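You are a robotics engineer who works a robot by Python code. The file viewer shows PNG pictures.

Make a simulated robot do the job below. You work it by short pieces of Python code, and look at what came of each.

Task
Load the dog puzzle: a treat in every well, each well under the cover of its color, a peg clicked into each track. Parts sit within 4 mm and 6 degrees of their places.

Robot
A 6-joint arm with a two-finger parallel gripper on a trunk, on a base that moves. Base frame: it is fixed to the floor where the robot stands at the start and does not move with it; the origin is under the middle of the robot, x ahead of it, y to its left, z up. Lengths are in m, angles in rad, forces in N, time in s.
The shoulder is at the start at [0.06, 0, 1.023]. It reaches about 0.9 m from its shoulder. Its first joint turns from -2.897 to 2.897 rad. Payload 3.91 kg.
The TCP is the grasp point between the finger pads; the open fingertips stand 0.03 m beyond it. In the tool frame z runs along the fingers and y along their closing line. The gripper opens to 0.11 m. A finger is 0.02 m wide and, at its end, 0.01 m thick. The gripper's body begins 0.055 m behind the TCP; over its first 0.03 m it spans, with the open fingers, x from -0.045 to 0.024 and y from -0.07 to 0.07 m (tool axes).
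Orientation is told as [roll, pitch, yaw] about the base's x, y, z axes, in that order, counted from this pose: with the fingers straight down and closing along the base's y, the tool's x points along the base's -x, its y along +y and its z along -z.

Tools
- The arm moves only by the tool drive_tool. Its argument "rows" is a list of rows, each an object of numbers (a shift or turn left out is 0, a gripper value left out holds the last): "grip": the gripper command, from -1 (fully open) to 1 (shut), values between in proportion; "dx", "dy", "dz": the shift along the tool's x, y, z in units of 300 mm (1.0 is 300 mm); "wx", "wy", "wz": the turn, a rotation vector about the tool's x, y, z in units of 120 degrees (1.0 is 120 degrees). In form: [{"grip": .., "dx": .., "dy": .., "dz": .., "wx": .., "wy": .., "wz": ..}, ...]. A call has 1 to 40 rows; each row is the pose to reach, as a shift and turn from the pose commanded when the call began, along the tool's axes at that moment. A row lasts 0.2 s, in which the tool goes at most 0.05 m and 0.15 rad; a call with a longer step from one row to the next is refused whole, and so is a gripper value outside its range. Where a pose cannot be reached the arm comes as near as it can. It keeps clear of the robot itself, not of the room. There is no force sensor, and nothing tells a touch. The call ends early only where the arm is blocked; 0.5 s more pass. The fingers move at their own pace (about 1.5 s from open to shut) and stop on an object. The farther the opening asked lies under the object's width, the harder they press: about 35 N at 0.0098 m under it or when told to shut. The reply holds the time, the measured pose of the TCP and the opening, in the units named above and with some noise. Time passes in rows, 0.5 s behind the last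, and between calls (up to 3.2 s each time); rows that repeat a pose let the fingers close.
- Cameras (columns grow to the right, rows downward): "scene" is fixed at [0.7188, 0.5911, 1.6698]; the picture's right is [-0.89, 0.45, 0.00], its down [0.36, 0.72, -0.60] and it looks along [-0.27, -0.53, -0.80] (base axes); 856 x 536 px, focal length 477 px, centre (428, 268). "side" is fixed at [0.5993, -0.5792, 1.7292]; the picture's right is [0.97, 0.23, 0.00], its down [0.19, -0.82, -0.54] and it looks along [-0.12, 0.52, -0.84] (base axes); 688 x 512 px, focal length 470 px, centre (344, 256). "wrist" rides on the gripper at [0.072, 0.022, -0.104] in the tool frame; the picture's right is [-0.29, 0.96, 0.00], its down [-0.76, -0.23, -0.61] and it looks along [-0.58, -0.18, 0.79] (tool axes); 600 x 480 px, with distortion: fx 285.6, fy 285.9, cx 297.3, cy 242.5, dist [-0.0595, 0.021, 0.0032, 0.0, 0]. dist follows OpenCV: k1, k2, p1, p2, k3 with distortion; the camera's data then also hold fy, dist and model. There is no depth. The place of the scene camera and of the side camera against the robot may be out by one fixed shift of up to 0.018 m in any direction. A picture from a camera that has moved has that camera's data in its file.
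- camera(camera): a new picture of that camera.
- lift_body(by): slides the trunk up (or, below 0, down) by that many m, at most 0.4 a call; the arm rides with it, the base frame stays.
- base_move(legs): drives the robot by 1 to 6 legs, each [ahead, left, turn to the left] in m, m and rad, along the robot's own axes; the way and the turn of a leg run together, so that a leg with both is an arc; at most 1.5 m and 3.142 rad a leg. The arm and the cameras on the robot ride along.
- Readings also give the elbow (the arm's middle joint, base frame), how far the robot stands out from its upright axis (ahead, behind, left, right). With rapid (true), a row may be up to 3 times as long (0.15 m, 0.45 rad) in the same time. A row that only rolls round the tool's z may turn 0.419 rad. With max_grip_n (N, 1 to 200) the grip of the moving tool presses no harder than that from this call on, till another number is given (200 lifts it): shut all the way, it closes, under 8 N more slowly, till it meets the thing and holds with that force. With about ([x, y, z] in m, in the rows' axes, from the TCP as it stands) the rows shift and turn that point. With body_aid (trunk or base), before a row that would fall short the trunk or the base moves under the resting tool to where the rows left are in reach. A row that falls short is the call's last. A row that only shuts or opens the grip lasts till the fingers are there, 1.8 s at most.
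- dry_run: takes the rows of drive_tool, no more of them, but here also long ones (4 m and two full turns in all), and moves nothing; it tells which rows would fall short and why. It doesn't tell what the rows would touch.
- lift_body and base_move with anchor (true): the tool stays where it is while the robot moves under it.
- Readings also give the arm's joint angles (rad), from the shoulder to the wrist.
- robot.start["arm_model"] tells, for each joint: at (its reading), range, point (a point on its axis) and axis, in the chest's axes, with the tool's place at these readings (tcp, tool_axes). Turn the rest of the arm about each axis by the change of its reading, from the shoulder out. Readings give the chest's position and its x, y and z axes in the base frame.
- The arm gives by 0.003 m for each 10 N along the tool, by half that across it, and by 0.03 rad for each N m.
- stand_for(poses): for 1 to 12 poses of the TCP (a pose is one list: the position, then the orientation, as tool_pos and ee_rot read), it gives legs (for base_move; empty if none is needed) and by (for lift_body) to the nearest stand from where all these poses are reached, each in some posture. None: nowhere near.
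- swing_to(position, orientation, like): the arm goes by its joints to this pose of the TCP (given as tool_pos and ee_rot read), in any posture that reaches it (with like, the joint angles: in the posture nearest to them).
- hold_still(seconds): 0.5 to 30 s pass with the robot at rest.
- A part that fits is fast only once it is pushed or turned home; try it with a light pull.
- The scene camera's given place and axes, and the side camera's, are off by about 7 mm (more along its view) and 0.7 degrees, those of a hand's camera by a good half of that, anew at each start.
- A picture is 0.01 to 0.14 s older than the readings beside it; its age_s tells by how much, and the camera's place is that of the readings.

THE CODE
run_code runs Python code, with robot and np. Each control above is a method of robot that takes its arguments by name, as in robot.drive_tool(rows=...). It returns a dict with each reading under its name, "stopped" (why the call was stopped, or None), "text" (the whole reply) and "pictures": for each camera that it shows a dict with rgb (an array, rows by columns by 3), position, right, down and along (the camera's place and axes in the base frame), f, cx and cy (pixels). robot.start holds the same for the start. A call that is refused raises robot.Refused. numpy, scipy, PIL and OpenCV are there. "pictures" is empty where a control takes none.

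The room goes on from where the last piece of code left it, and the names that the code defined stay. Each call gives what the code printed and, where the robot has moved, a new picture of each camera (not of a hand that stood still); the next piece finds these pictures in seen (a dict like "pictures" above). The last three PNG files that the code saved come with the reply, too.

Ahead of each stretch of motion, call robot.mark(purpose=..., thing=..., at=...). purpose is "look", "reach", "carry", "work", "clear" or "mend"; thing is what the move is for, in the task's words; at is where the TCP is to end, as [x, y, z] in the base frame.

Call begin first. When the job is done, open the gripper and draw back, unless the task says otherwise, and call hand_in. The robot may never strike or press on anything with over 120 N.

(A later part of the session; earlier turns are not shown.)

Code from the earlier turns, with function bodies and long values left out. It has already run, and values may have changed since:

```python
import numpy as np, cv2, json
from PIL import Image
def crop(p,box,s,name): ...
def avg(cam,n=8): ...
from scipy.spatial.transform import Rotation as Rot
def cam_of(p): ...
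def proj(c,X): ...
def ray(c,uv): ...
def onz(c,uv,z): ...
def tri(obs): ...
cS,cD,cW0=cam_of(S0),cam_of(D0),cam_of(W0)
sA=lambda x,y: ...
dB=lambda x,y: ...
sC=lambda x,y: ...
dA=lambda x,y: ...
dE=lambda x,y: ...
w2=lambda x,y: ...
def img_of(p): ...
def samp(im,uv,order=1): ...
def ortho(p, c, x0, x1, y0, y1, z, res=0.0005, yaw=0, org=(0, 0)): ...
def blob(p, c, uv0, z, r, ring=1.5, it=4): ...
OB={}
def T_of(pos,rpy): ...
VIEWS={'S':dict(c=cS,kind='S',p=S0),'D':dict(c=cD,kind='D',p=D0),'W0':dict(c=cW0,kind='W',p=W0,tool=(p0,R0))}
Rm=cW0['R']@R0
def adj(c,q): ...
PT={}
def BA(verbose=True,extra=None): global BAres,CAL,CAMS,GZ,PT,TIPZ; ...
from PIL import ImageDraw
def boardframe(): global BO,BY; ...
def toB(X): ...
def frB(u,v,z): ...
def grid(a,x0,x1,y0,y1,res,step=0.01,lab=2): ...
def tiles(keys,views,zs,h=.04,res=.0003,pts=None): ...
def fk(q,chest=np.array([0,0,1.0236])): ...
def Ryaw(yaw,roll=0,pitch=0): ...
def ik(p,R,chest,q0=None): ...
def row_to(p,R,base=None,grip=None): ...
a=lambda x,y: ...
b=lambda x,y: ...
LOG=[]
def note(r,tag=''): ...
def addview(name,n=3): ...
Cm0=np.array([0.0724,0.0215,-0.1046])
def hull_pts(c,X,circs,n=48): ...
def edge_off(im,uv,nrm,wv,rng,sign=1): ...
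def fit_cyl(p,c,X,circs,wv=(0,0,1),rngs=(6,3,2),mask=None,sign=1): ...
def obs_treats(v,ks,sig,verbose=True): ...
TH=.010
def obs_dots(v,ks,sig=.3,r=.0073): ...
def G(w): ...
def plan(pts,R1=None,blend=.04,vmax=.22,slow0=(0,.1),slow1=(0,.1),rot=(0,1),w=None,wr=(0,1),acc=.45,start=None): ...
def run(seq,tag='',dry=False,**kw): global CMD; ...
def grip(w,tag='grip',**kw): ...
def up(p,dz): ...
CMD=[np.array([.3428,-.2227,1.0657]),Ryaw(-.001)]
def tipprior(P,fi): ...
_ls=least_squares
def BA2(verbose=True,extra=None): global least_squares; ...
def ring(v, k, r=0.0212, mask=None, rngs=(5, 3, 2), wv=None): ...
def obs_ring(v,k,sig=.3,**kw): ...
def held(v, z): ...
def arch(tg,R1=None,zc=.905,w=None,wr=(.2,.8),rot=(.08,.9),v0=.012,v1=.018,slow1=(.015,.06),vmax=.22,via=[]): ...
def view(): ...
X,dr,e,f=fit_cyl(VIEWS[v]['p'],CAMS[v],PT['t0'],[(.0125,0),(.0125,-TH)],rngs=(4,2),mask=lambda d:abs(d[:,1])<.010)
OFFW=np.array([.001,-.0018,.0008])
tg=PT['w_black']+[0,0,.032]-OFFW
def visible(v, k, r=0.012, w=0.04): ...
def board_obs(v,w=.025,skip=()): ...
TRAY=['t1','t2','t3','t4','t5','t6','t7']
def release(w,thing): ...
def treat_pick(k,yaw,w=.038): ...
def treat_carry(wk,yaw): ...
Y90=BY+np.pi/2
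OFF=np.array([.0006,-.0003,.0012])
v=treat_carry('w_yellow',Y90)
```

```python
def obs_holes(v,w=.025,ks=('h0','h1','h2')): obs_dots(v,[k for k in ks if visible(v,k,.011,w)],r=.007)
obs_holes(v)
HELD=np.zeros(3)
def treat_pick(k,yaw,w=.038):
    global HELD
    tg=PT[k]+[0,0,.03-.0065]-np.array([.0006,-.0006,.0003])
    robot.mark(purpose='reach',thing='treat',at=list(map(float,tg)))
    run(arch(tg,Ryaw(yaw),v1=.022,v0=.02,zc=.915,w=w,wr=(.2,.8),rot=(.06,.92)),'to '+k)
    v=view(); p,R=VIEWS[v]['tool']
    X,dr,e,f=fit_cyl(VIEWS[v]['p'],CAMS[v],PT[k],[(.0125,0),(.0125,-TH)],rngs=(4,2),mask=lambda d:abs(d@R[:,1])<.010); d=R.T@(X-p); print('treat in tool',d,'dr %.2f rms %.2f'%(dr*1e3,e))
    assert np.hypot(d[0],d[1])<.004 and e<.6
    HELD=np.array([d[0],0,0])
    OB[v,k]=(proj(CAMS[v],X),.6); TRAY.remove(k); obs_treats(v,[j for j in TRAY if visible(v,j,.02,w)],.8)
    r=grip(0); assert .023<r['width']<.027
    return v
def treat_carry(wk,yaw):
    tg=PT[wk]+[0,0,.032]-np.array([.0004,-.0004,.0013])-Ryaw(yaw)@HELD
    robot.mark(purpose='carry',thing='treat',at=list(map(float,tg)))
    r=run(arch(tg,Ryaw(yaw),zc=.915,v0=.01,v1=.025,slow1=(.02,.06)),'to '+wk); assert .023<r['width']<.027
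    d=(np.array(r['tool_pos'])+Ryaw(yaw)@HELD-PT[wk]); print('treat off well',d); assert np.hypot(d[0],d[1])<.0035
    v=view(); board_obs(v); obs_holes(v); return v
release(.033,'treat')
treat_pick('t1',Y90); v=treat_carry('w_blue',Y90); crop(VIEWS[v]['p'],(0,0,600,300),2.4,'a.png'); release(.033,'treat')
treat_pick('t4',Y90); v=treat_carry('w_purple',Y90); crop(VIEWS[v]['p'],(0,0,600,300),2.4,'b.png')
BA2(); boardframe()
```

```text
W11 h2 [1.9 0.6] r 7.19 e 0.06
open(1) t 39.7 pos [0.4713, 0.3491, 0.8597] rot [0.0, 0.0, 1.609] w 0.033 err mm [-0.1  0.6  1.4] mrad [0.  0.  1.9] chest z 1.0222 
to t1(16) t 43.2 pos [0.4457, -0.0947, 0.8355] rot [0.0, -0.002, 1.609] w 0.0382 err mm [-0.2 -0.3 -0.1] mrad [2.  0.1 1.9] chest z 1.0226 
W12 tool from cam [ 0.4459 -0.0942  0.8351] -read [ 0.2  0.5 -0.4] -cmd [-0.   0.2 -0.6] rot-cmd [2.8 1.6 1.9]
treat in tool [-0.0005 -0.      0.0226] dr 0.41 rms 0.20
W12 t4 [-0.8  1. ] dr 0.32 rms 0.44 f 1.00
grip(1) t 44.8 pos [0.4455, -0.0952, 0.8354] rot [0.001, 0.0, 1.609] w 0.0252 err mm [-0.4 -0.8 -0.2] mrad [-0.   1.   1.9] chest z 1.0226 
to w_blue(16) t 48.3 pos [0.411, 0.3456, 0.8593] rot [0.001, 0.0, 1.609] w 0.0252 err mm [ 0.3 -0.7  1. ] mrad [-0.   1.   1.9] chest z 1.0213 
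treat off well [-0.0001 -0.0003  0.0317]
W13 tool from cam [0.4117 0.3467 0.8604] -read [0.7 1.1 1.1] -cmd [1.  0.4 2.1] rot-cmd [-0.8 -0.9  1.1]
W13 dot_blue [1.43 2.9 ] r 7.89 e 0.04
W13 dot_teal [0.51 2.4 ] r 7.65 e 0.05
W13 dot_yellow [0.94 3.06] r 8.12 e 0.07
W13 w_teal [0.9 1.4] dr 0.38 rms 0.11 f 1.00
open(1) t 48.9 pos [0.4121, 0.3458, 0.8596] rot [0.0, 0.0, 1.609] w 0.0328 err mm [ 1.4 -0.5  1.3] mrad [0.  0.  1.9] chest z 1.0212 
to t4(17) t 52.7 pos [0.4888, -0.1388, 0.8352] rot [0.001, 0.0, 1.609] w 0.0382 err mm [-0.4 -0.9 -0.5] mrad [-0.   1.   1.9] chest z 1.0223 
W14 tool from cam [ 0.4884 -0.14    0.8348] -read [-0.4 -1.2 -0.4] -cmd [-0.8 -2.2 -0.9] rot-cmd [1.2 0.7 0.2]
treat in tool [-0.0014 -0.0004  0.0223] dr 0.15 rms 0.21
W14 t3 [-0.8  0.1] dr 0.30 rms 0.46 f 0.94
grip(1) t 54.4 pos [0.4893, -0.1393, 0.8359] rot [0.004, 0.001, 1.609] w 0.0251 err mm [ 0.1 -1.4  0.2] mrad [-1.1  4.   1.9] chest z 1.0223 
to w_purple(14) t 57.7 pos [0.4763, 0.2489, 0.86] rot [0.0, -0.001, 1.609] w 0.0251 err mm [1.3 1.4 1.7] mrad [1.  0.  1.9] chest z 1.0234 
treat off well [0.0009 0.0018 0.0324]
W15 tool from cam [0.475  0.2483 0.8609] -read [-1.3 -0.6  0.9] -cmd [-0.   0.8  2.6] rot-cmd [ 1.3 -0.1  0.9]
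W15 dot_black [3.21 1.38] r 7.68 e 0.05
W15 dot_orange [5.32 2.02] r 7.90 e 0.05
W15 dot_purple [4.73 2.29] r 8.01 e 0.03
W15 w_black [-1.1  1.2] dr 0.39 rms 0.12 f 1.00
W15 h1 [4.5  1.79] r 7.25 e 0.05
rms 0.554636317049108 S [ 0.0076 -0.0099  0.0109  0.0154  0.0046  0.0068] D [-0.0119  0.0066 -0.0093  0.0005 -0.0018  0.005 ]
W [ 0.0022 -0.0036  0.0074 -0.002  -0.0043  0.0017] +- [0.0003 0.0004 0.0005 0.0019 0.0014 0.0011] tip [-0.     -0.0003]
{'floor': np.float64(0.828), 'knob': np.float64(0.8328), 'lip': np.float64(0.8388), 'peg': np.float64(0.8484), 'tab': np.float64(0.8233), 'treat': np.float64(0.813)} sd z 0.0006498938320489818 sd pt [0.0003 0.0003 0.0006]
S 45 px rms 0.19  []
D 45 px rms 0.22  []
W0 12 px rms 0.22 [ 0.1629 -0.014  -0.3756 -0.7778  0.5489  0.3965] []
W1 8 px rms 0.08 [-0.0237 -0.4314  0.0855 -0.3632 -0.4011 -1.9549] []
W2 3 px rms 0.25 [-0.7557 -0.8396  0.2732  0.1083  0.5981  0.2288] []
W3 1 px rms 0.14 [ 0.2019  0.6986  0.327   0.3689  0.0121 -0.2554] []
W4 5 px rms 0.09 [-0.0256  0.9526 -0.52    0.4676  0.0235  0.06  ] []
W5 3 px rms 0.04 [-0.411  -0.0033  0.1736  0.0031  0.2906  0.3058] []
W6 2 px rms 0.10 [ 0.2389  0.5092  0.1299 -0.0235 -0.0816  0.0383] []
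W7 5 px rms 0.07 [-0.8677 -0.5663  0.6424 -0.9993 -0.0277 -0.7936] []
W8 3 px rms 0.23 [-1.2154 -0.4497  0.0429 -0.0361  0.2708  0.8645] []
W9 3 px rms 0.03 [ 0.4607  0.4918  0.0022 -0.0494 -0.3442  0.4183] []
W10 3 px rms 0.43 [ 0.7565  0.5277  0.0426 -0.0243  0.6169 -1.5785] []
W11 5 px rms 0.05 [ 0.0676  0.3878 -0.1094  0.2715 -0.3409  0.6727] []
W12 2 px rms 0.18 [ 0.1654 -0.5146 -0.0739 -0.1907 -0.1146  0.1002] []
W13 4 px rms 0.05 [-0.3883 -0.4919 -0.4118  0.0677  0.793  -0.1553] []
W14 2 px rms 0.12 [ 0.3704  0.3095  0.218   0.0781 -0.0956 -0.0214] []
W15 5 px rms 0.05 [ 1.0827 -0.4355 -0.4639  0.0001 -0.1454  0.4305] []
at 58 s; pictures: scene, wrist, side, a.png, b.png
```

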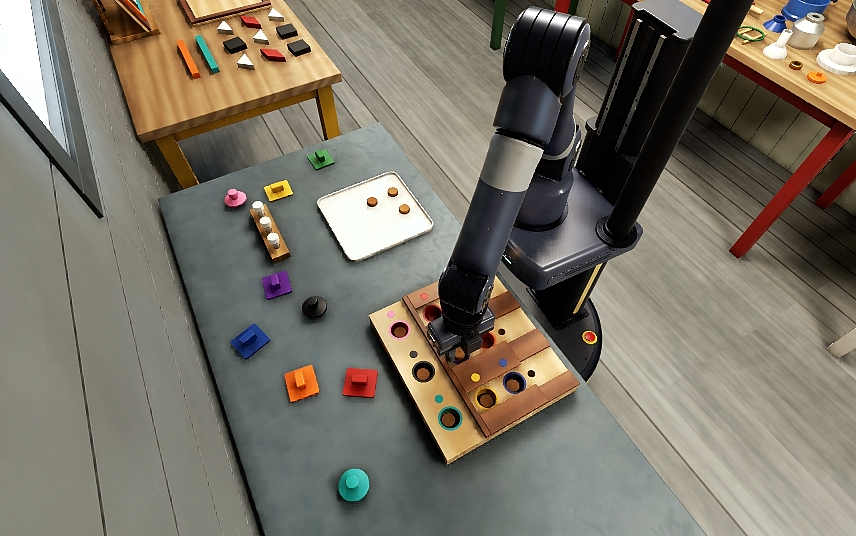

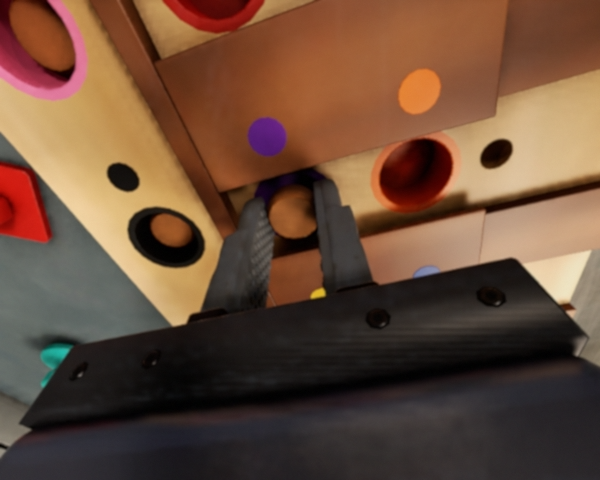

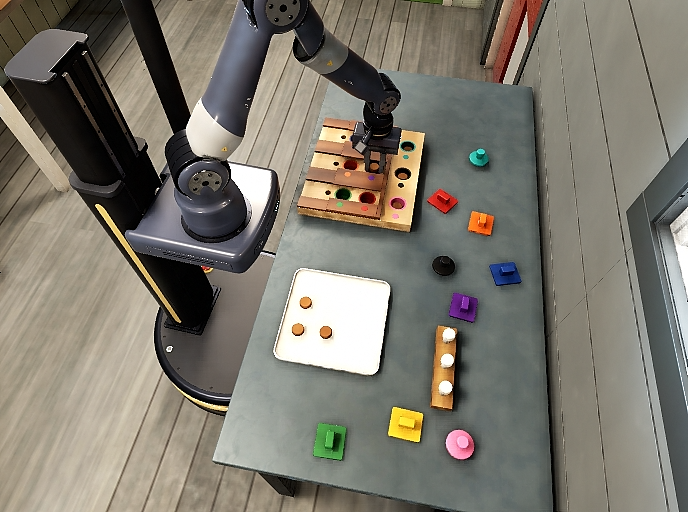

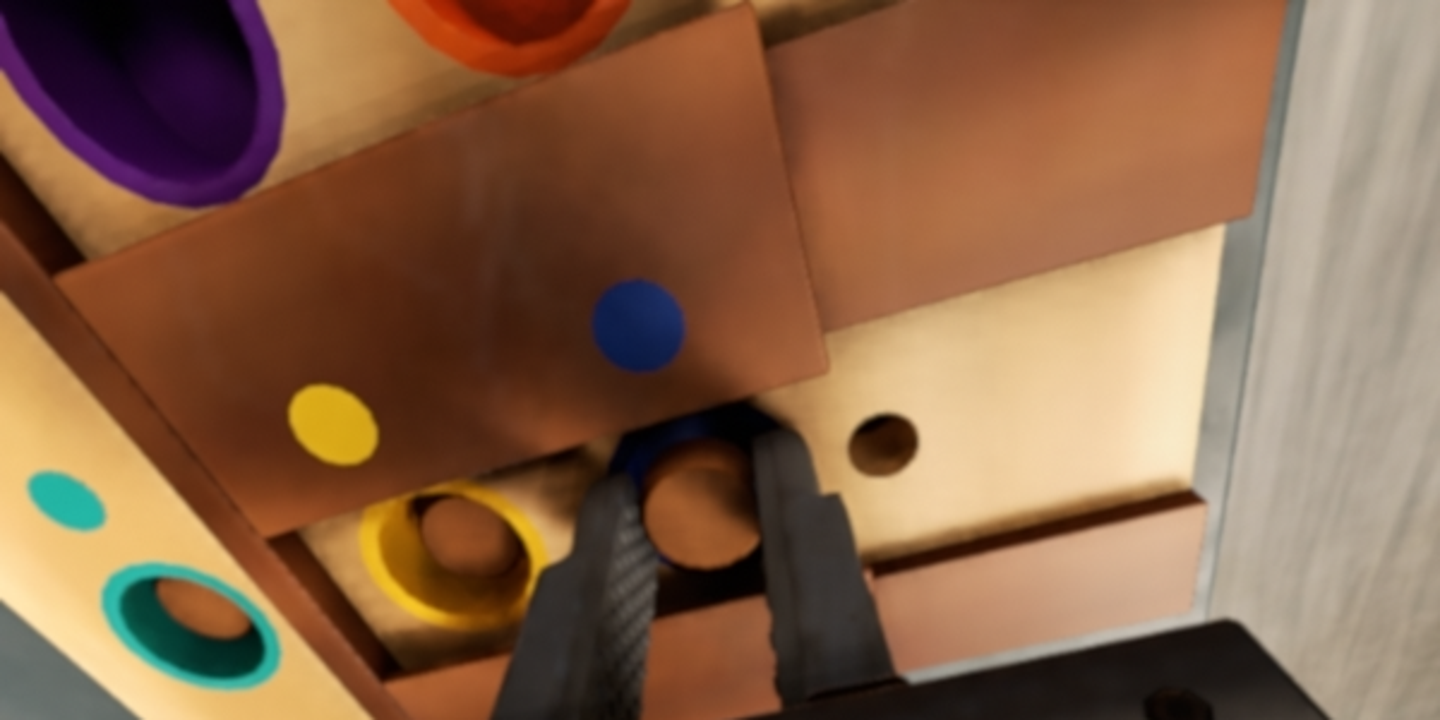

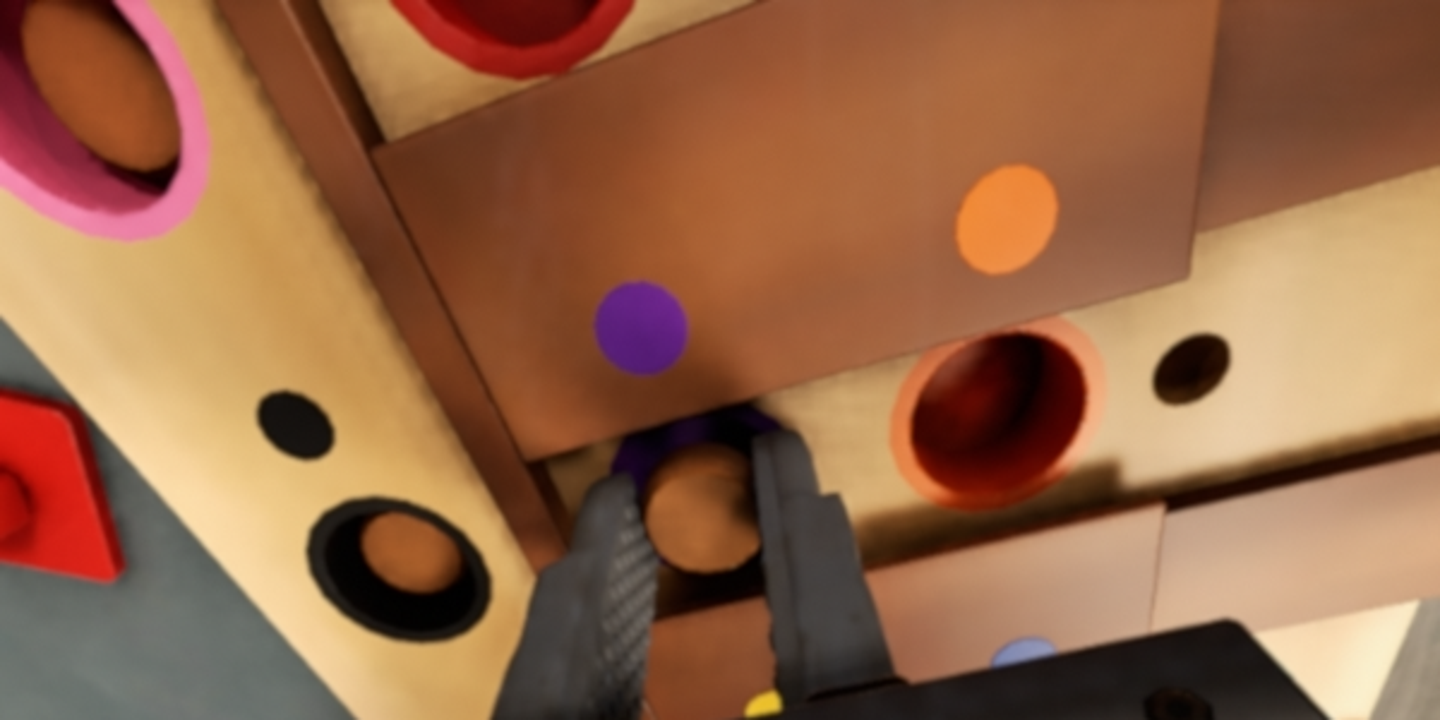

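```python
release(.033,'treat')
treat_pick('t3',Y90,.036); v=treat_carry('w_orange',Y90); dots=obs_dots(v,['h1'],r=.007); release(.033,'treat')
treat_pick('t7',Y90); v=treat_carry('w_red',Y90); crop(VIEWS[v]['p'],(0,0,600,300),2.4,'a.png'); release(.033,'treat')
treat_pick('t6',Y90,.036); v=treat_carry('w_green',Y90); obs_dots(v,['h0'],r=.007); crop(VIEWS[v]['p'],(0,0,600,300),2.4,'b.png'); release(.033,'treat')
BA2(); print(boardframe())
```

```text
open(1) t 58.3 pos [0.4779, 0.2476, 0.8603] rot [-0.002, -0.001, 1.609] w 0.0325 err mm [2.9 0.1 2. ] mrad [ 1.1 -2.   1.9] chest z 1.023 
to t3(15) t 61.8 pos [0.4045, -0.1561, 0.8362] rot [0.0, -0.001, 1.609] w 0.0356 err mm [ 0.5 -2.1 -0. ] mrad [1.  0.  1.9] chest z 1.0225 
W16 tool from cam [ 0.4045 -0.1555  0.8366] -read [0.  0.6 0.4] -cmd [ 0.5 -1.5  0.4] rot-cmd [0.7 1.7 0.6]
treat in tool [-0.0012  0.0002  0.0236] dr 0.17 rms 0.19
W16 t6 [-0.7  0.3] dr 0.64 rms 0.15 f 1.00
W16 t7 [-0.9  0.2] dr 0.28 rms 0.50 f 1.00
grip(1) t 63.1 pos [0.4054, -0.1556, 0.8356] rot [0.002, -0.001, 1.609] w 0.0251 err mm [ 1.4 -1.6 -0.6] mrad [0.9 2.  1.9] chest z 1.0225 
to w_orange(15) t 66.3 pos [0.4144, 0.2458, 0.8599] rot [0.002, 0.001, 1.609] w 0.025 err mm [0.6 0.7 0.9] mrad [-1.1  2.   1.9] chest z 1.0223 
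treat off well [0.0002 0.0011 0.0316]
W17 tool from cam [0.4151 0.2453 0.8609] -read [ 0.7 -0.5  1. ] -cmd [1.3 0.2 2. ] rot-cmd [-0.5  1.7  2.5]
W17 dot_black [-0.19  1.52] r 7.64 e 0.05
W17 dot_orange [-0.25  1.73] r 8.01 e 0.04
W17 dot_purple [-0.09  1.88] r 8.07 e 0.06
W17 w_black [0.9 0.9] dr 0.33 rms 0.13 f 1.00
W17 h1 [0.38 1.49] r 7.21 e 0.05
open(1) t 66.9 pos [0.4141, 0.2458, 0.8599] rot [0.0, 0.001, 1.609] w 0.033 err mm [0.3 0.7 0.9] mrad [-1.  -0.   1.9] chest z 1.0222 
to t7(16) t 70.4 pos [0.4632, -0.2116, 0.8359] rot [0.0, -0.001, 1.611] w 0.0382 err mm [-1.6 -0.3 -0.3] mrad [1.  0.  3.9] chest z 1.0229 
W18 tool from cam [ 0.4638 -0.2112  0.8355] -read [ 0.6  0.4 -0.4] -cmd [-0.9  0.1 -0.7] rot-cmd [0.7 0.1 4.1]
treat in tool [-0.0002 -0.0018  0.0225] dr 0.19 rms 0.25
W18 t6 [0.3 0.7] dr 0.35 rms 0.44 f 0.90
grip(1) t 72.0 pos [0.4636, -0.2111, 0.8349] rot [0.002, 0.001, 1.609] w 0.025 err mm [-1.2  0.2 -1.3] mrad [-1.1  2.   1.9] chest z 1.0229 
to w_red(14) t 75.1 pos [0.479, 0.1482, 0.8599] rot [0.0, 0.001, 1.609] w 0.0249 err mm [ 0.7 -0.9  0.9] mrad [-1.  -0.   1.9] chest z 1.0231 
treat off well [ 0.0003 -0.0005  0.0316]
W19 tool from cam [0.48   0.1485 0.8608] -read [1.  0.3 0.9] -cmd [ 1.7 -0.6  1.8] rot-cmd [-1.5 -0.5  3.4]
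W19 dot_green [0.99 1.56] r 7.90 e 0.03
W19 dot_pink [1.   1.94] r 7.95 e 0.05
W19 dot_red [1.1  1.92] r 7.88 e 0.05
W19 w_pink [0.1 1. ] dr 0.81 rms 0.10 f 1.00
W19 h0 [0.79 1.08] r 7.21 e 0.05
open(1) t 75.7 pos [0.481, 0.1489, 0.8595] rot [-0.002, 0.001, 1.609] w 0.0327 err mm [ 2.7 -0.2  0.5] mrad [-0.9 -2.   1.9] chest z 1.0228 
to t6(14) t 79.0 pos [0.4066, -0.2183, 0.837] rot [0.0, 0.001, 1.611] w 0.0359 err mm [0.9 0.8 0.7] mrad [-1.  -0.   3.9] chest z 1.0228 
W20 tool from cam [ 0.406  -0.221   0.8359] -read [-0.6 -2.7 -1.1] -cmd [ 0.3 -1.9 -0.4] rot-cmd [-1.2  2.1  0.7]
treat in tool [0.0007 0.0005 0.0228] dr -0.06 rms 0.24
grip(1) t 80.5 pos [0.4072, -0.2193, 0.8388] rot [0.002, 0.001, 1.611] w 0.0246 err mm [ 1.5 -0.2  2.5] mrad [-1.1  2.   3.9] chest z 1.0228 
to w_green(14) t 83.7 pos [0.4172, 0.146, 0.8605] rot [0.0, 0.001, 1.611] w 0.0246 err mm [-0.  -1.3  1.5] mrad [-1.  -0.   3.9] chest z 1.0231 
treat off well [-0.0004 -0.0009  0.0322]
W21 tool from cam [0.4172 0.145  0.8594] -read [-0.  -1.  -1.1] -cmd [-0.  -2.3  0.4] rot-cmd [-1.6 -1.5  3.2]
W21 dot_green [ 1.07 -3.41] r 7.75 e 0.03
W21 dot_red [ 1. -3.] r 7.83 e 0.03
W21 w_pink [-1.4 -1.5] dr 0.55 rms 0.10 f 1.00
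W21 h0 [ 0.94 -3.26] r 7.12 e 0.07
open(1) t 84.3 pos [0.4203, 0.1466, 0.8588] rot [-0.002, -0.001, 1.606] w 0.0323 err mm [ 3.1 -0.7 -0.2] mrad [ 1.1 -2.  -1.1] chest z 1.0231 
rms 0.5531893925106551 S [ 0.0074 -0.0101  0.0107  0.0156  0.0044  0.0069] D [-0.0123  0.0066 -0.0096  0.0006 -0.0021  0.0052]
W [ 0.0021 -0.0036  0.0073 -0.002  -0.0045  0.0015] +- [0.0003 0.0004 0.0005 0.0017 0.0013 0.001 ] tip [-0.     -0.0003]
{'floor': np.float64(0.8281), 'knob': np.float64(0.8328), 'lip': np.float64(0.8388), 'peg': np.float64(0.8484), 'tab': np.float64(0.8233), 'treat': np.float64(0.813)} sd z 0.0006270304483422184 sd pt [0.0003 0.0003 0.0006]
S 45 px rms 0.19  []
D 45 px rms 0.22  []
W0 12 px rms 0.22 [ 0.0916 -0.0681 -0.4024 -0.862   0.6081  0.4361] []
W1 8 px rms 0.08 [-0.0956 -0.5102  0.1015 -0.3438 -0.2942 -1.9   ] []
W2 3 px rms 0.25 [-0.7581 -0.8703  0.2307  0.0674  0.5922  0.1981] []
W3 1 px rms 0.14 [ 0.1873  0.6642  0.3107  0.3528  0.0128 -0.2413] []
W4 5 px rms 0.07 [-0.0411  0.9941 -0.5172  0.3842 -0.0085 -0.0721] []
W5 3 px rms 0.04 [-0.4342  0.0289  0.168   0.0213  0.264   0.1079] []
W6 2 px rms 0.11 [ 0.1543  0.5138  0.0731  0.0715 -0.0452 -0.1125] []
W7 5 px rms 0.07 [-0.8517 -0.5161  0.6286 -1.2456 -0.1415 -0.7726] []
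W8 3 px rms 0.23 [-1.2103 -0.4462  0.0027 -0.0449  0.2736  0.8896] []
W9 3 px rms 0.04 [ 0.4759  0.5279  0.0186 -0.0583 -0.3761  0.4321] []
W10 3 px rms 0.42 [ 0.6754  0.5511  0.014  -0.021   0.5977 -1.5592] []
W11 5 px rms 0.05 [-0.0432  0.4674 -0.0951  0.2836 -0.3525  0.7568] []
W12 2 px rms 0.18 [ 0.0514 -0.4874 -0.1045 -0.1783 -0.08    0.0943] []
W13 4 px rms 0.05 [-0.5109 -0.4128 -0.3863  0.0856  0.749  -0.0924] []
W14 2 px rms 0.10 [ 0.2916  0.3305  0.1703  0.0838 -0.0882 -0.0472] []
W15 5 px rms 0.04 [ 0.9809 -0.3546 -0.4395  0.1053  0.0355  0.7178] []
W16 3 px rms 0.18 [ 0.3406 -0.2947  0.1269 -0.2423 -0.238   0.5061] []
W17 5 px rms 0.07 [-0.2461 -0.449  -0.5698 -0.017   0.0278 -0.2117] []
W18 2 px rms 0.18 [-0.3657 -0.6655 -0.2396 -0.141   0.0655  0.1333] []
W19 5 px rms 0.06 [ 0.1356 -0.6608 -0.3741 -0.3045  0.1399 -0.9272] []
W20 1 px rms 0.42 [ 0.3824  1.2237  0.6417  0.2241 -0.0941 -0.0017] []
W21 4 px rms 0.08 [0.5577 1.0384 0.72   0.2466 0.1814 0.3962] []
(array([0.3758, 0.2448]), np.float64(0.03609300576793517))
at 84 s; pictures: scene, wrist, side, a.png, b.png
```

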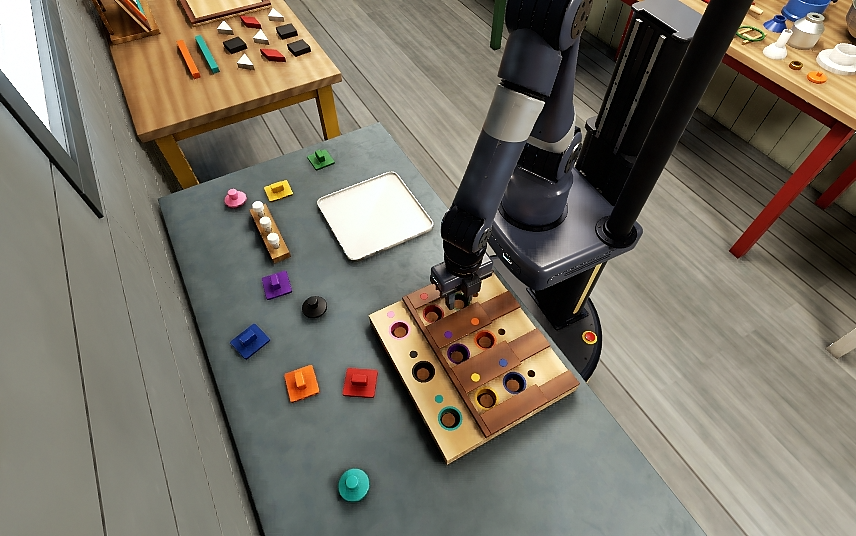

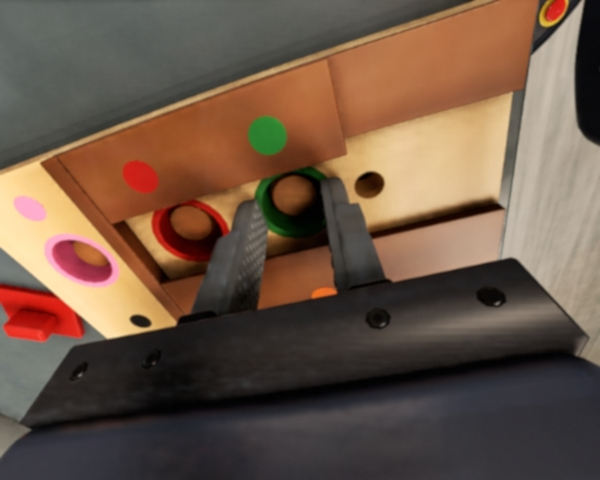

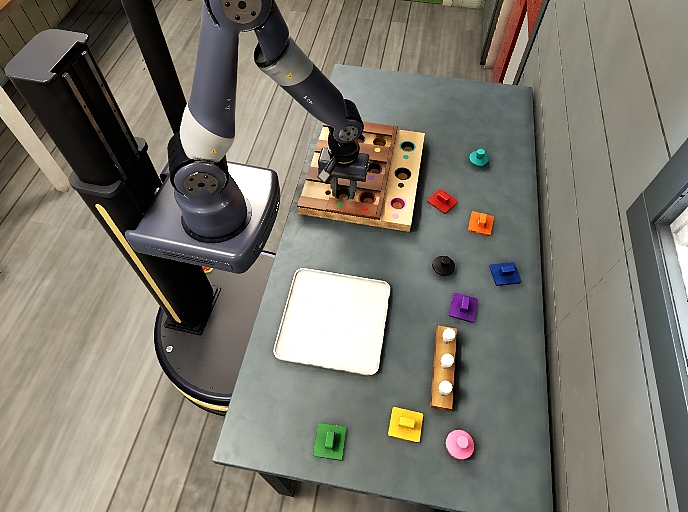

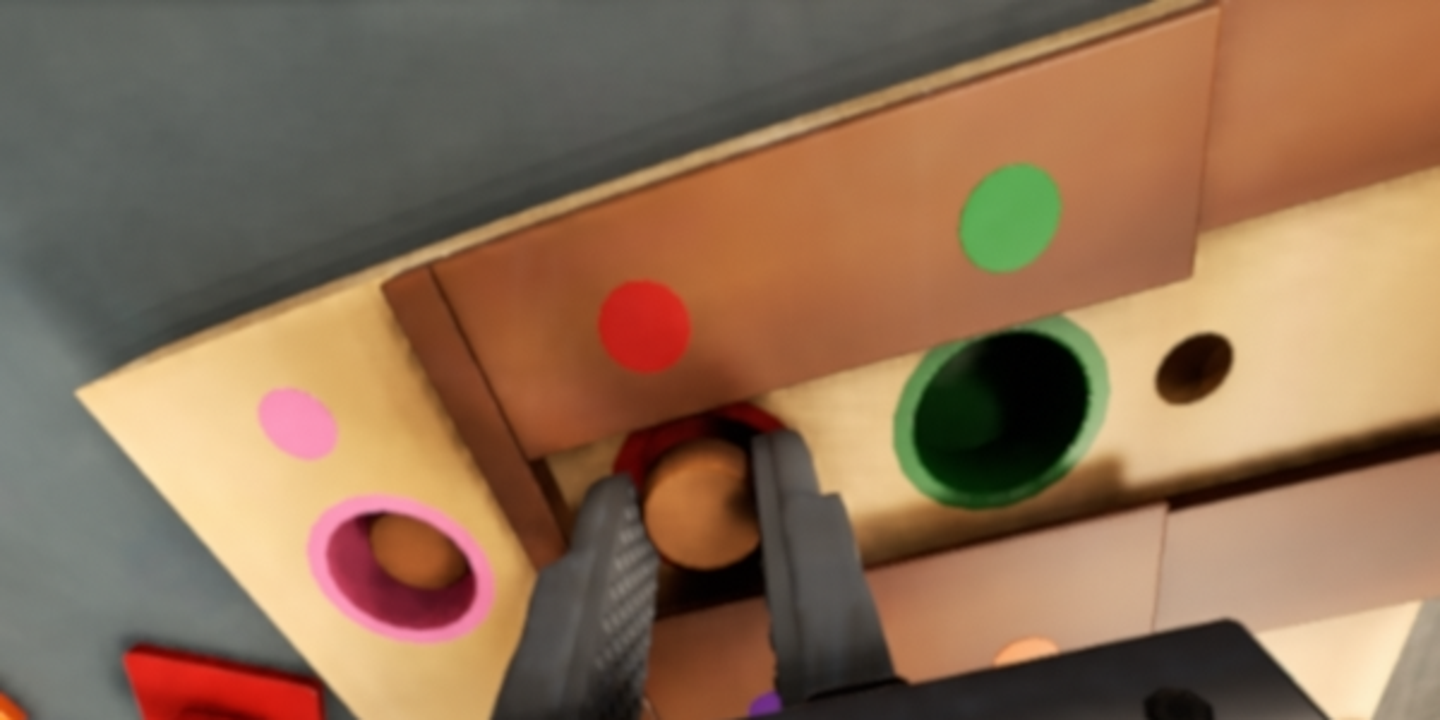

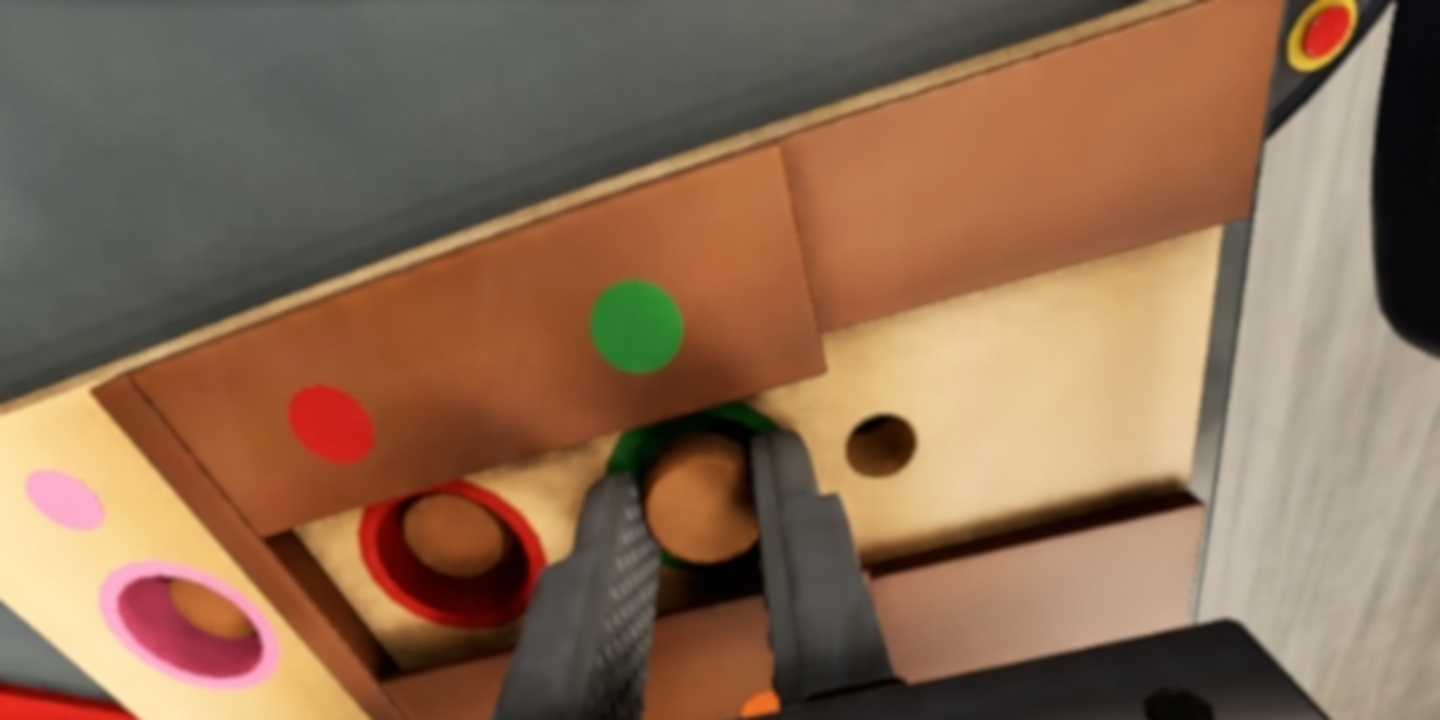

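```python
def tool_from_cam(c):
    # calibrated mount: camera pose in tool frame
    c0=adj(dict(C=Cm0,R=Rm),CAL[12:18]); R=(c0['R'].T@c['R']).T; return c['C']-R@c0['C'],R
for v in VIEWS:
    if v[0]!='W' or int(v[1:])<2: continue
    p,R=tool_from_cam(CAMS[v]); L=min(LOG,key=lambda l:np.linalg.norm(l['cmd'][0]-p))
    print(v,L['tag'][:12].ljust(12),'true-cmd',np.round((p-L['cmd'][0])*1e3,1),np.round(Rot.from_matrix(R@L['cmd'][1].T).as_rotvec()*1e3,1),'read-true',np.round((L['pos']-p)*1e3,1))
for k in PT:
    if k[:2] in('do','w_','bc') or k[0]=='h': print(k,toB(PT[k])*1e3,round(PT[k][2],4))
bx=(-0.075,0.03,-0.15,-0.05)
ims=[grid(ortho(VIEWS[v]['p'],CAMS[v],*bx,z,0.00015,BY,BO),*bx,0.00015,.005) for v,z in(('W21',GZ['floor']),('W21',GZ['floor']+.007))]
Image.fromarray(np.hstack(ims)).save('a.png')
```

```text
W2 to t8(10)    true-cmd [-0.5 -0.9  1.2] [ 2.1 -2.4 -0.2] read-true [1.1 0.4 0.6]
W3 down(4)      true-cmd [-0.1 -0.7  0.4] [ 2.8  1.8 -1.7] read-true [ 0.8 -0.6  1.5]
W4 to pink(12)  true-cmd [ 0.5 -1.5  0.5] [-0.3  0.2 -1.7] read-true [ 0.9 -0.7 -0.6]
W5 down(3)      true-cmd [ 0.3 -1.4  1.6] [-0.4 -3.2 -1.2] read-true [ 1.  -0.8 -0.6]
W6 to t0(12)    true-cmd [-0.2  0.3  0.1] [-0.3  0.8 -2.5] read-true [ 0.2  0.  -0.1]
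W7 to black(14) true-cmd [ 0.5 -0.4  1.7] [-1.1  4.  -1.7] read-true [-0.6  0.2  0.9]
W8 to t5(14)    true-cmd [-0.2 -0.6 -0.7] [ 0.8  3.9 -1. ] read-true [-0.1 -0.1  0.4]
W9 to w_teal(17 true-cmd [1.  0.9 2.1] [-0.6  2.4 -2.2] read-true [-1.   0.  -1.3]
W10 to t2(18)    true-cmd [ 1.9 -1.9  0.3] [-1.3  4.5 -7.4] read-true [0.6 0.9 0.6]
W11 to w_yellow( true-cmd [ 0.2 -0.2  2. ] [2.3 0.5 1.2] read-true [-1.1 -0.8  0.1]
W12 to t1(16)    true-cmd [ 0.  -0.3 -0.7] [2.6 1.5 2. ] read-true [-0.2  0.   0.5]
W13 to w_blue(16 true-cmd [ 0.5 -0.   1.7] [-0.7 -0.2  1. ] read-true [-0.2 -0.7 -0.7]
W14 to t4(17)    true-cmd [-0.5 -1.8 -0.7] [1.2 0.6 0.1] read-true [0.1 0.9 0.3]
W15 to w_purple( true-cmd [1.  0.4 2.2] [ 1.4 -0.   1.6] read-true [ 0.3  1.  -0.5]
W16 to t3(15)    true-cmd [ 0.8 -1.8  0.5] [0.5 1.4 1.1] read-true [-0.4 -0.3 -0.5]
W17 to w_orange( true-cmd [ 1.  -0.2  1.4] [-0.5  1.7  2.3] read-true [-0.5  0.9 -0.5]
W18 to t7(16)    true-cmd [-1.3 -0.6 -0.9] [0.5 0.1 4.3] read-true [-0.3  0.3  0.6]
W19 to w_red(14) true-cmd [ 1.8 -1.2  1.4] [-1.8 -0.4  2.5] read-true [-1.1  0.3 -0.5]
W20 to t6(14)    true-cmd [ 0.6 -0.7  0.2] [-1.   2.   0.7] read-true [0.2 1.5 0.5]
W21 to w_green(1 true-cmd [ 0.5 -1.3  1.1] [-1.4 -1.3  3.6] read-true [-0.5 -0.1  0.4]
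bc_pink [ 216.0064 -159.2508] 0.8278
bc_teal [215.8806 159.8308] 0.8281
dot_black [175.7519 -39.7196] 0.828
dot_blue [38.1287 60.1997] 0.8388
dot_green [  38.018  -140.1415] 0.8388
dot_orange [ 38.0207 -39.8327] 0.8389
dot_pink [ 175.927  -139.9838] 0.8277
dot_purple [ 99.149  -39.7931] 0.8388
dot_red [  99.0886 -140.0456] 0.8388
dot_teal [175.687   60.2692] 0.828
dot_yellow [99.0826 60.1714] 0.8388
h0 [  -0.0684 -100.2025] 0.8277
h1 [0.0015 0.1204] 0.8279
h2 [  0.0669 100.0821] 0.828
w_black [175.6681   0.3205] 0.8281
w_blue [ 38.1712 100.445 ] 0.8283
w_green [  38.1802 -100.0444] 0.8283
w_orange [38.3304 -0.2431] 0.8283
w_pink [175.7842 -99.8384] 0.8279
w_purple [98.9797  0.3374] 0.8283
w_red [ 99.2979 -99.5912] 0.8283
w_teal [175.6042 100.2598] 0.828
w_yellow [ 99.1676 100.1439] 0.8282
at 84 s; pictures: a.png
```

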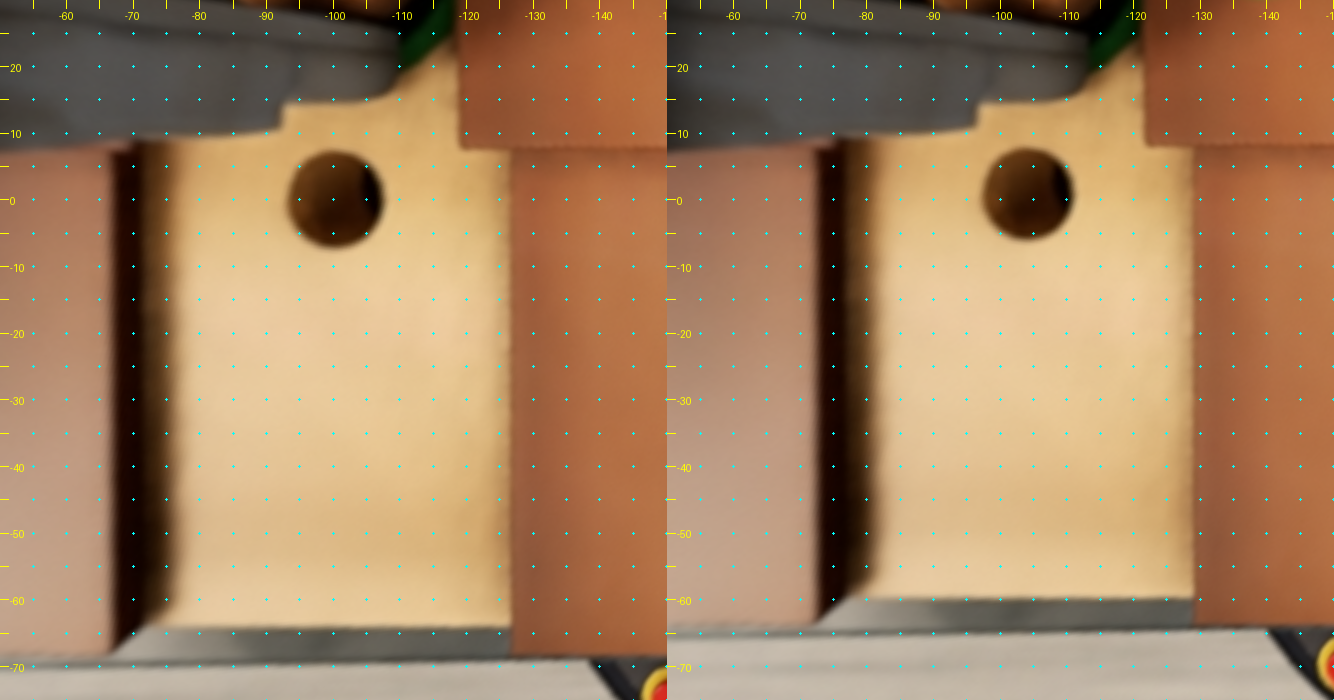

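```python
ZT=GZ['floor']-.030
def box_sil(c,X,yaw,L,W,t,n=9):
    # silhouette samples of a plate whose top centre is X
    cs,sn=np.cos(yaw),np.sin(yaw); out=[]
    for ax,sg in((0,1),(0,-1),(1,1),(1,-1)):
        nl=np.zeros(3); nl[ax]=sg; Rz=np.array([[cs,-sn,0],[sn,cs,0],[0,0,1]])
        half=(L/2,W/2); low=(c['C']-(X+Rz@nl*half[ax]))@(Rz@nl)>0
        for s in np.linspace(-.8,.8,n):
            l=np.zeros(3); l[ax]=sg; l[1-ax]=s; l[2]=-1 if low else 0; out.append(np.r_[l,ax,sg])
    return np.array(out)
def box_pts(S,X,yaw,L,W,t):
    return X+Rot.from_rotvec([0,0,yaw]).apply(S[:,:3]*[L/2,W/2,t])
def sat(im): 
    m=im.mean(-1,keepdims=True); return np.repeat(np.linalg.norm(im-m,axis=-1,keepdims=True),3,-1)
def fit_plate(vs,X,yaw,L=.060,W=.055,t=.005,rngs=(3,2,1.5),free=False,maskf=None):
    X=np.array(X,float); ims={v:sat(img_of(VIEWS[v]['p'])) for v in vs}
    for rng in rngs:
        dat=[]
        for v in vs:
            c=CAMS[v]; S=box_sil(c,X,yaw,L,W,t); P=box_pts(S,X,yaw,L,W,t); uv=proj(c,P)
            S2=S.copy(); S2[np.arange(len(S)),1-S[:,3].astype(int)]+=.01; tt=proj(c,box_pts(S2,X,yaw,L,W,t))-uv; nr=np.stack([tt[:,1],-tt[:,0]],-1); nr/=np.linalg.norm(nr,axis=1)[:,None]
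            nr*=np.sign(np.sum(nr*(uv-proj(c,X)),1))[:,None]
            off,g=edge_off(ims[v],uv,nr,(1,0,0),rng,-1); ok=g>.25*np.percentile(g,75)
            if maskf: ok&=maskf(v,uv,S)
            dat.append((c,S[ok],(uv+nr*off[:,None])[ok],nr[ok]))
        f=lambda q:np.concatenate([np.sum((proj(c,box_pts(S,X+[q[0],q[1],0],yaw+q[2],L+q[3],W+q[4],t))-tg)*nr,1) for c,S,tg,nr in dat]+[q[3:]*(30 if free else 1e5)])
        s=_ls(f,np.zeros(5),loss='soft_l1',f_scale=.3,x_scale=[1e-3,1e-3,.02,1e-3,1e-3]); q=s.x; X[:2]+=q[:2]; yaw+=q[2]; L+=q[3]; W+=q[4]
    return X,yaw,L,W,np.sqrt(np.mean(s.fun**2)),len(s.fun)-2
SL={}
for k,a in dict(red=-27,green=96,purple=86,orange=85,yellow=1,blue=21).items():
    X,yaw,L,W,e,n=fit_plate('SD',np.r_[PT['k_'+k][:2],ZT+.005],np.radians(a),free=True); SL[k]=(X,yaw)
    print(k,X,'%.1f deg L %.1f W %.1f rms %.2f n %d'%(np.degrees(yaw),L*1e3,W*1e3,e,n),(X-PT['k_'+k])[:2]*1e3)
```

```text
red [0.6634 0.2076 0.8031] -30.7 deg L 59.1 W 52.9 rms 0.26 n 72 [0.7849 1.6255]
green [ 0.5264 -0.4209  0.8031] 94.9 deg L 58.9 W 54.1 rms 0.46 n 72 [-0.1379  0.6659]
purple [ 0.7444 -0.0815  0.8031] 85.5 deg L 57.0 W 54.3 rms 0.27 n 72 [ 0.7629 -1.2028]
orange [0.7645 0.1591 0.8031] 85.4 deg L 58.6 W 54.9 rms 0.19 n 72 [ 0.6052 -0.5441]
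yellow [ 0.6608 -0.3578  0.8031] 0.4 deg L 59.8 W 54.2 rms 0.35 n 72 [ 0.6582 -0.7029]
blue [0.8302 0.0272 0.8031] 21.1 deg L 58.9 W 51.7 rms 0.26 n 72 [0.4789 0.3668]
at 84 s; pictures: none, as the robot has not moved
```

```python
ZG=ZT+.0125+.03
def sl_reach(k,yaw=None,w=.032,v0=.02,zc=.915,**kw):
    X,a=SL[k]; yaw=a if yaw is None else yaw
    tg=np.r_[X[:2],ZG]-np.array([.0005,-.0006,.0004])
    robot.mark(purpose='reach',thing=k+' cover',at=list(map(float,tg)))
    run(arch(tg,Ryaw(yaw),v1=.022,v0=v0,zc=zc,w=w,wr=(.25,.8),rot=(.08,.92),**kw),'to '+k)
    v=view(); crop(VIEWS[v]['p'],(180,110,420,310),5,'a.png'); return v
v=sl_reach('purple')
```

```text
to purple(14) t 87.6 pos [0.7439, -0.0823, 0.841] rot [0.004, -0.002, 1.493] w 0.0328 err mm [-0.  -1.4  0.8] mrad [2.3 3.8 0.2] chest z 1.0234 
W22 tool from cam [ 0.743  -0.0832  0.8422] -read [-0.9 -0.9  1.2] -cmd [-1.  -2.3  2.1] rot-cmd [3.6 4.1 1.2]
at 88 s; pictures: scene, wrist, side, a.png
```

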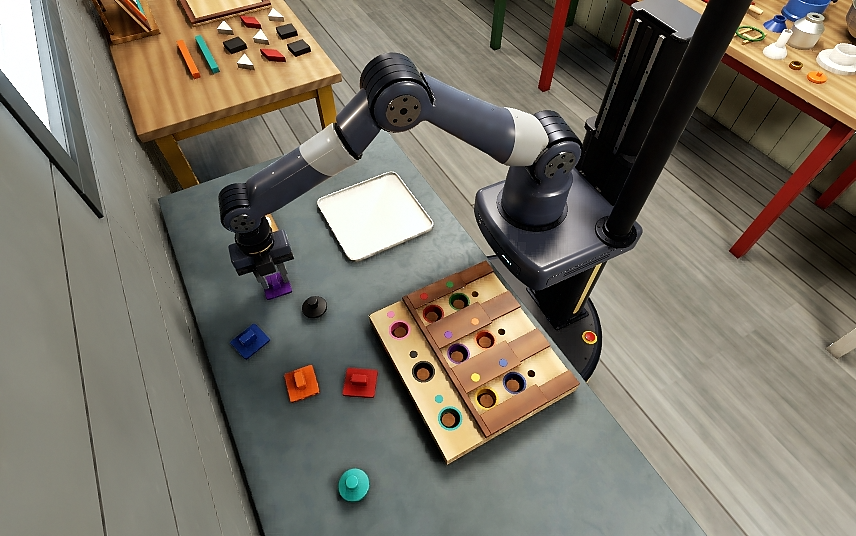

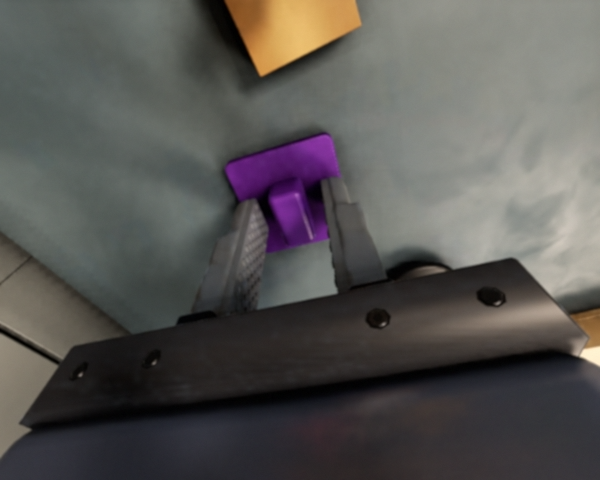

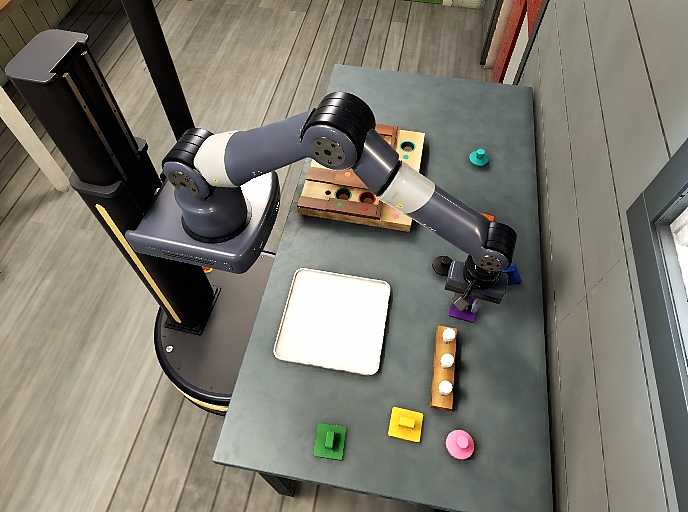

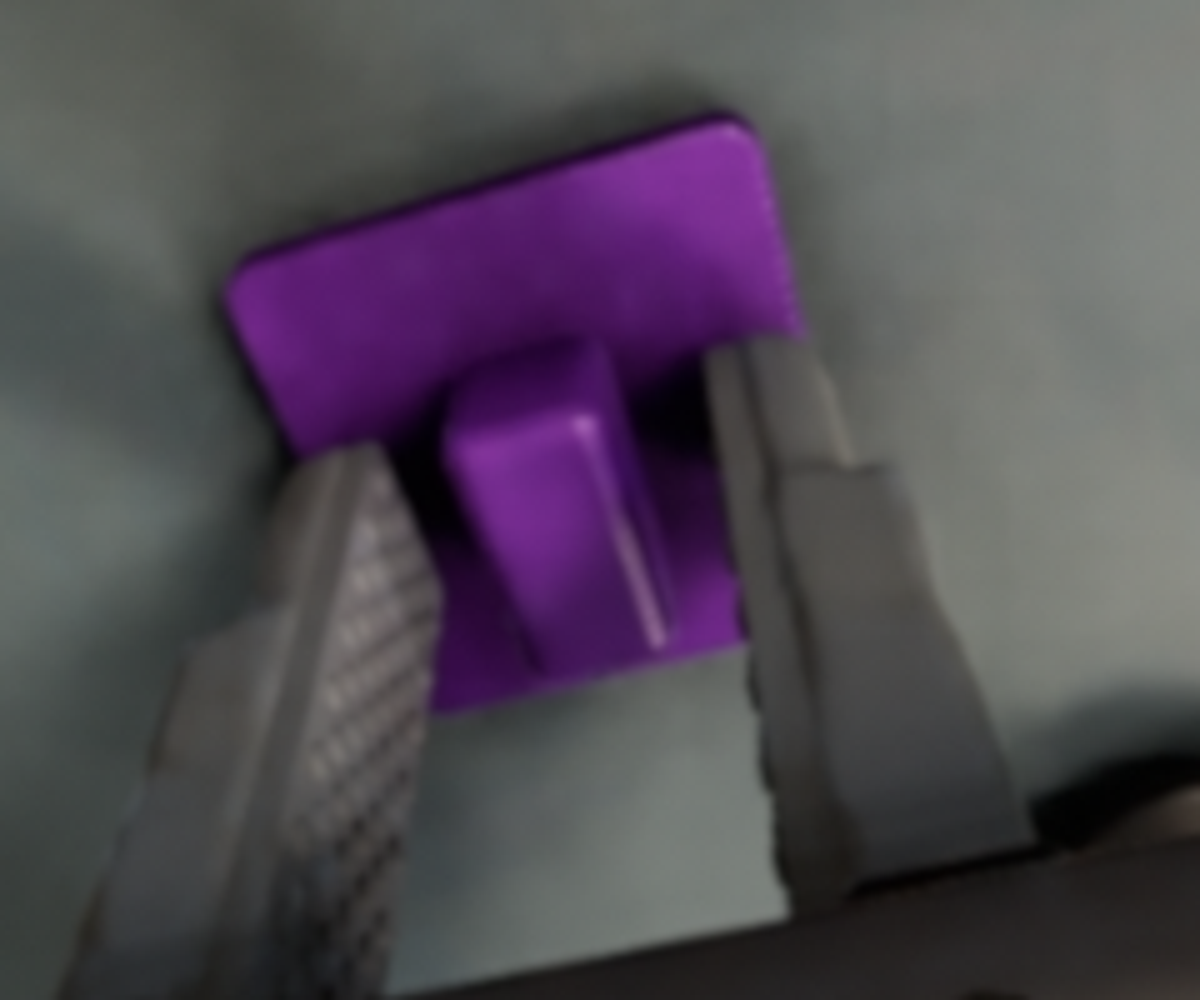

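```python
r=grip(0,max_grip_n=16)
v=view()
def handcam():
    c=dict(cW0); R0_=np.diag([-1.,1,-1]); c['C']=R0_@Cm0; c['R']=Rm@R0_.T; return adj(c,CAL[12:18])
def finger_mask(w,margin=2.5):
    c=handcam(); Hs=[]
    for sy in(-1,1):
        B=np.array([[x,sy*(w/2+y),-z] for x in(-.0105,.0105) for y,z in((0,.0305),(.0105,.0305),(0,-.05),(.018,-.05),(.016,.012))])
        Hs.append(cv2.convexHull(proj(c,B).astype(np.float32)))
    return lambda v,uv,S=None:np.array([all(cv2.pointPolygonTest(H,tuple(map(float,u)),True)<-margin for H in Hs) for u in uv])
def overlay(p,c,polys,box,s,name):
    im=Image.fromarray(p['rgb']).crop(box); im=im.resize((int(im.width*s),int(im.height*s)),Image.BICUBIC); d=ImageDraw.Draw(im)
    for P,col in polys:
        P=np.array(P); Q=np.vstack([np.linspace(P[i],P[i+1],8) for i in range(len(P)-1)]); uv=(proj(c,Q)-box[:2])*s; d.line([tuple(u) for u in uv],fill=col,width=1)
    im.save(name)
def rect(X,yaw,L,W): return X+Rot.from_rotvec([0,0,yaw]).apply(np.array([[1,1,0],[1,-1,0],[-1,-1,0],[-1,1,0],[1,1,0]])*[L/2,W/2,0])
def slider_in_hand(v,w,z=-.038,free=False,name='a.png',L=.060,W=.055,t=.005):
    VIEWS['H']=dict(p=VIEWS[v]['p']); CAMS['H']=handcam()
    try: X,yaw,L,W,e,n=fit_plate(['H'],[0,0,z],0.,L,W,t,rngs=(7,3,2),free=free,maskf=finger_mask(w))
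    finally: VIEWS.pop('H'); c=CAMS.pop('H')
    print('in hand',X*1e3,'yaw %.1f mrad L %.1f W %.1f rms %.2f n %d'%(yaw*1e3,L*1e3,W*1e3,e,n))
    if name: overlay(VIEWS[v]['p'],c,[(rect(X,yaw,L,W),(255,255,0)),(rect(X-[0,0,t],yaw,L,W),(0,255,255)),(rect(X+[0,0,.02],yaw,.028,.014),(255,255,0))],(200,115,380,275),6,name)
    return X,yaw,L,W
for z in(-.036,-.040,-.038): slider_in_hand(v,.014,z,True)
```

```text
grip(1) t 89.6 pos [0.7444, -0.0821, 0.8422] rot [0.003, 0.005, 1.494] w 0.0152 err mm [ 0.5 -1.2  2. ] mrad [-4.8  3.4  1.2] chest z 1.0234 
W23 tool from cam [ 0.7428 -0.0824  0.841 ] -read [-1.6 -0.3 -1.2] -cmd [-1.1 -1.5  0.8] rot-cmd [-2.1  2.3 -0.2]
in hand [  1.1596   0.4129 -36.    ] yaw -2.9 mrad L 58.1 W 54.1 rms 0.10 n 23
in hand [  3.2903  -0.2686 -40.    ] yaw -2.8 mrad L 59.9 W 55.7 rms 0.10 n 23
in hand [  2.2252   0.0721 -38.    ] yaw -2.9 mrad L 59.0 W 54.9 rms 0.10 n 23
at 90 s; pictures: scene, wrist, side, a.png
```

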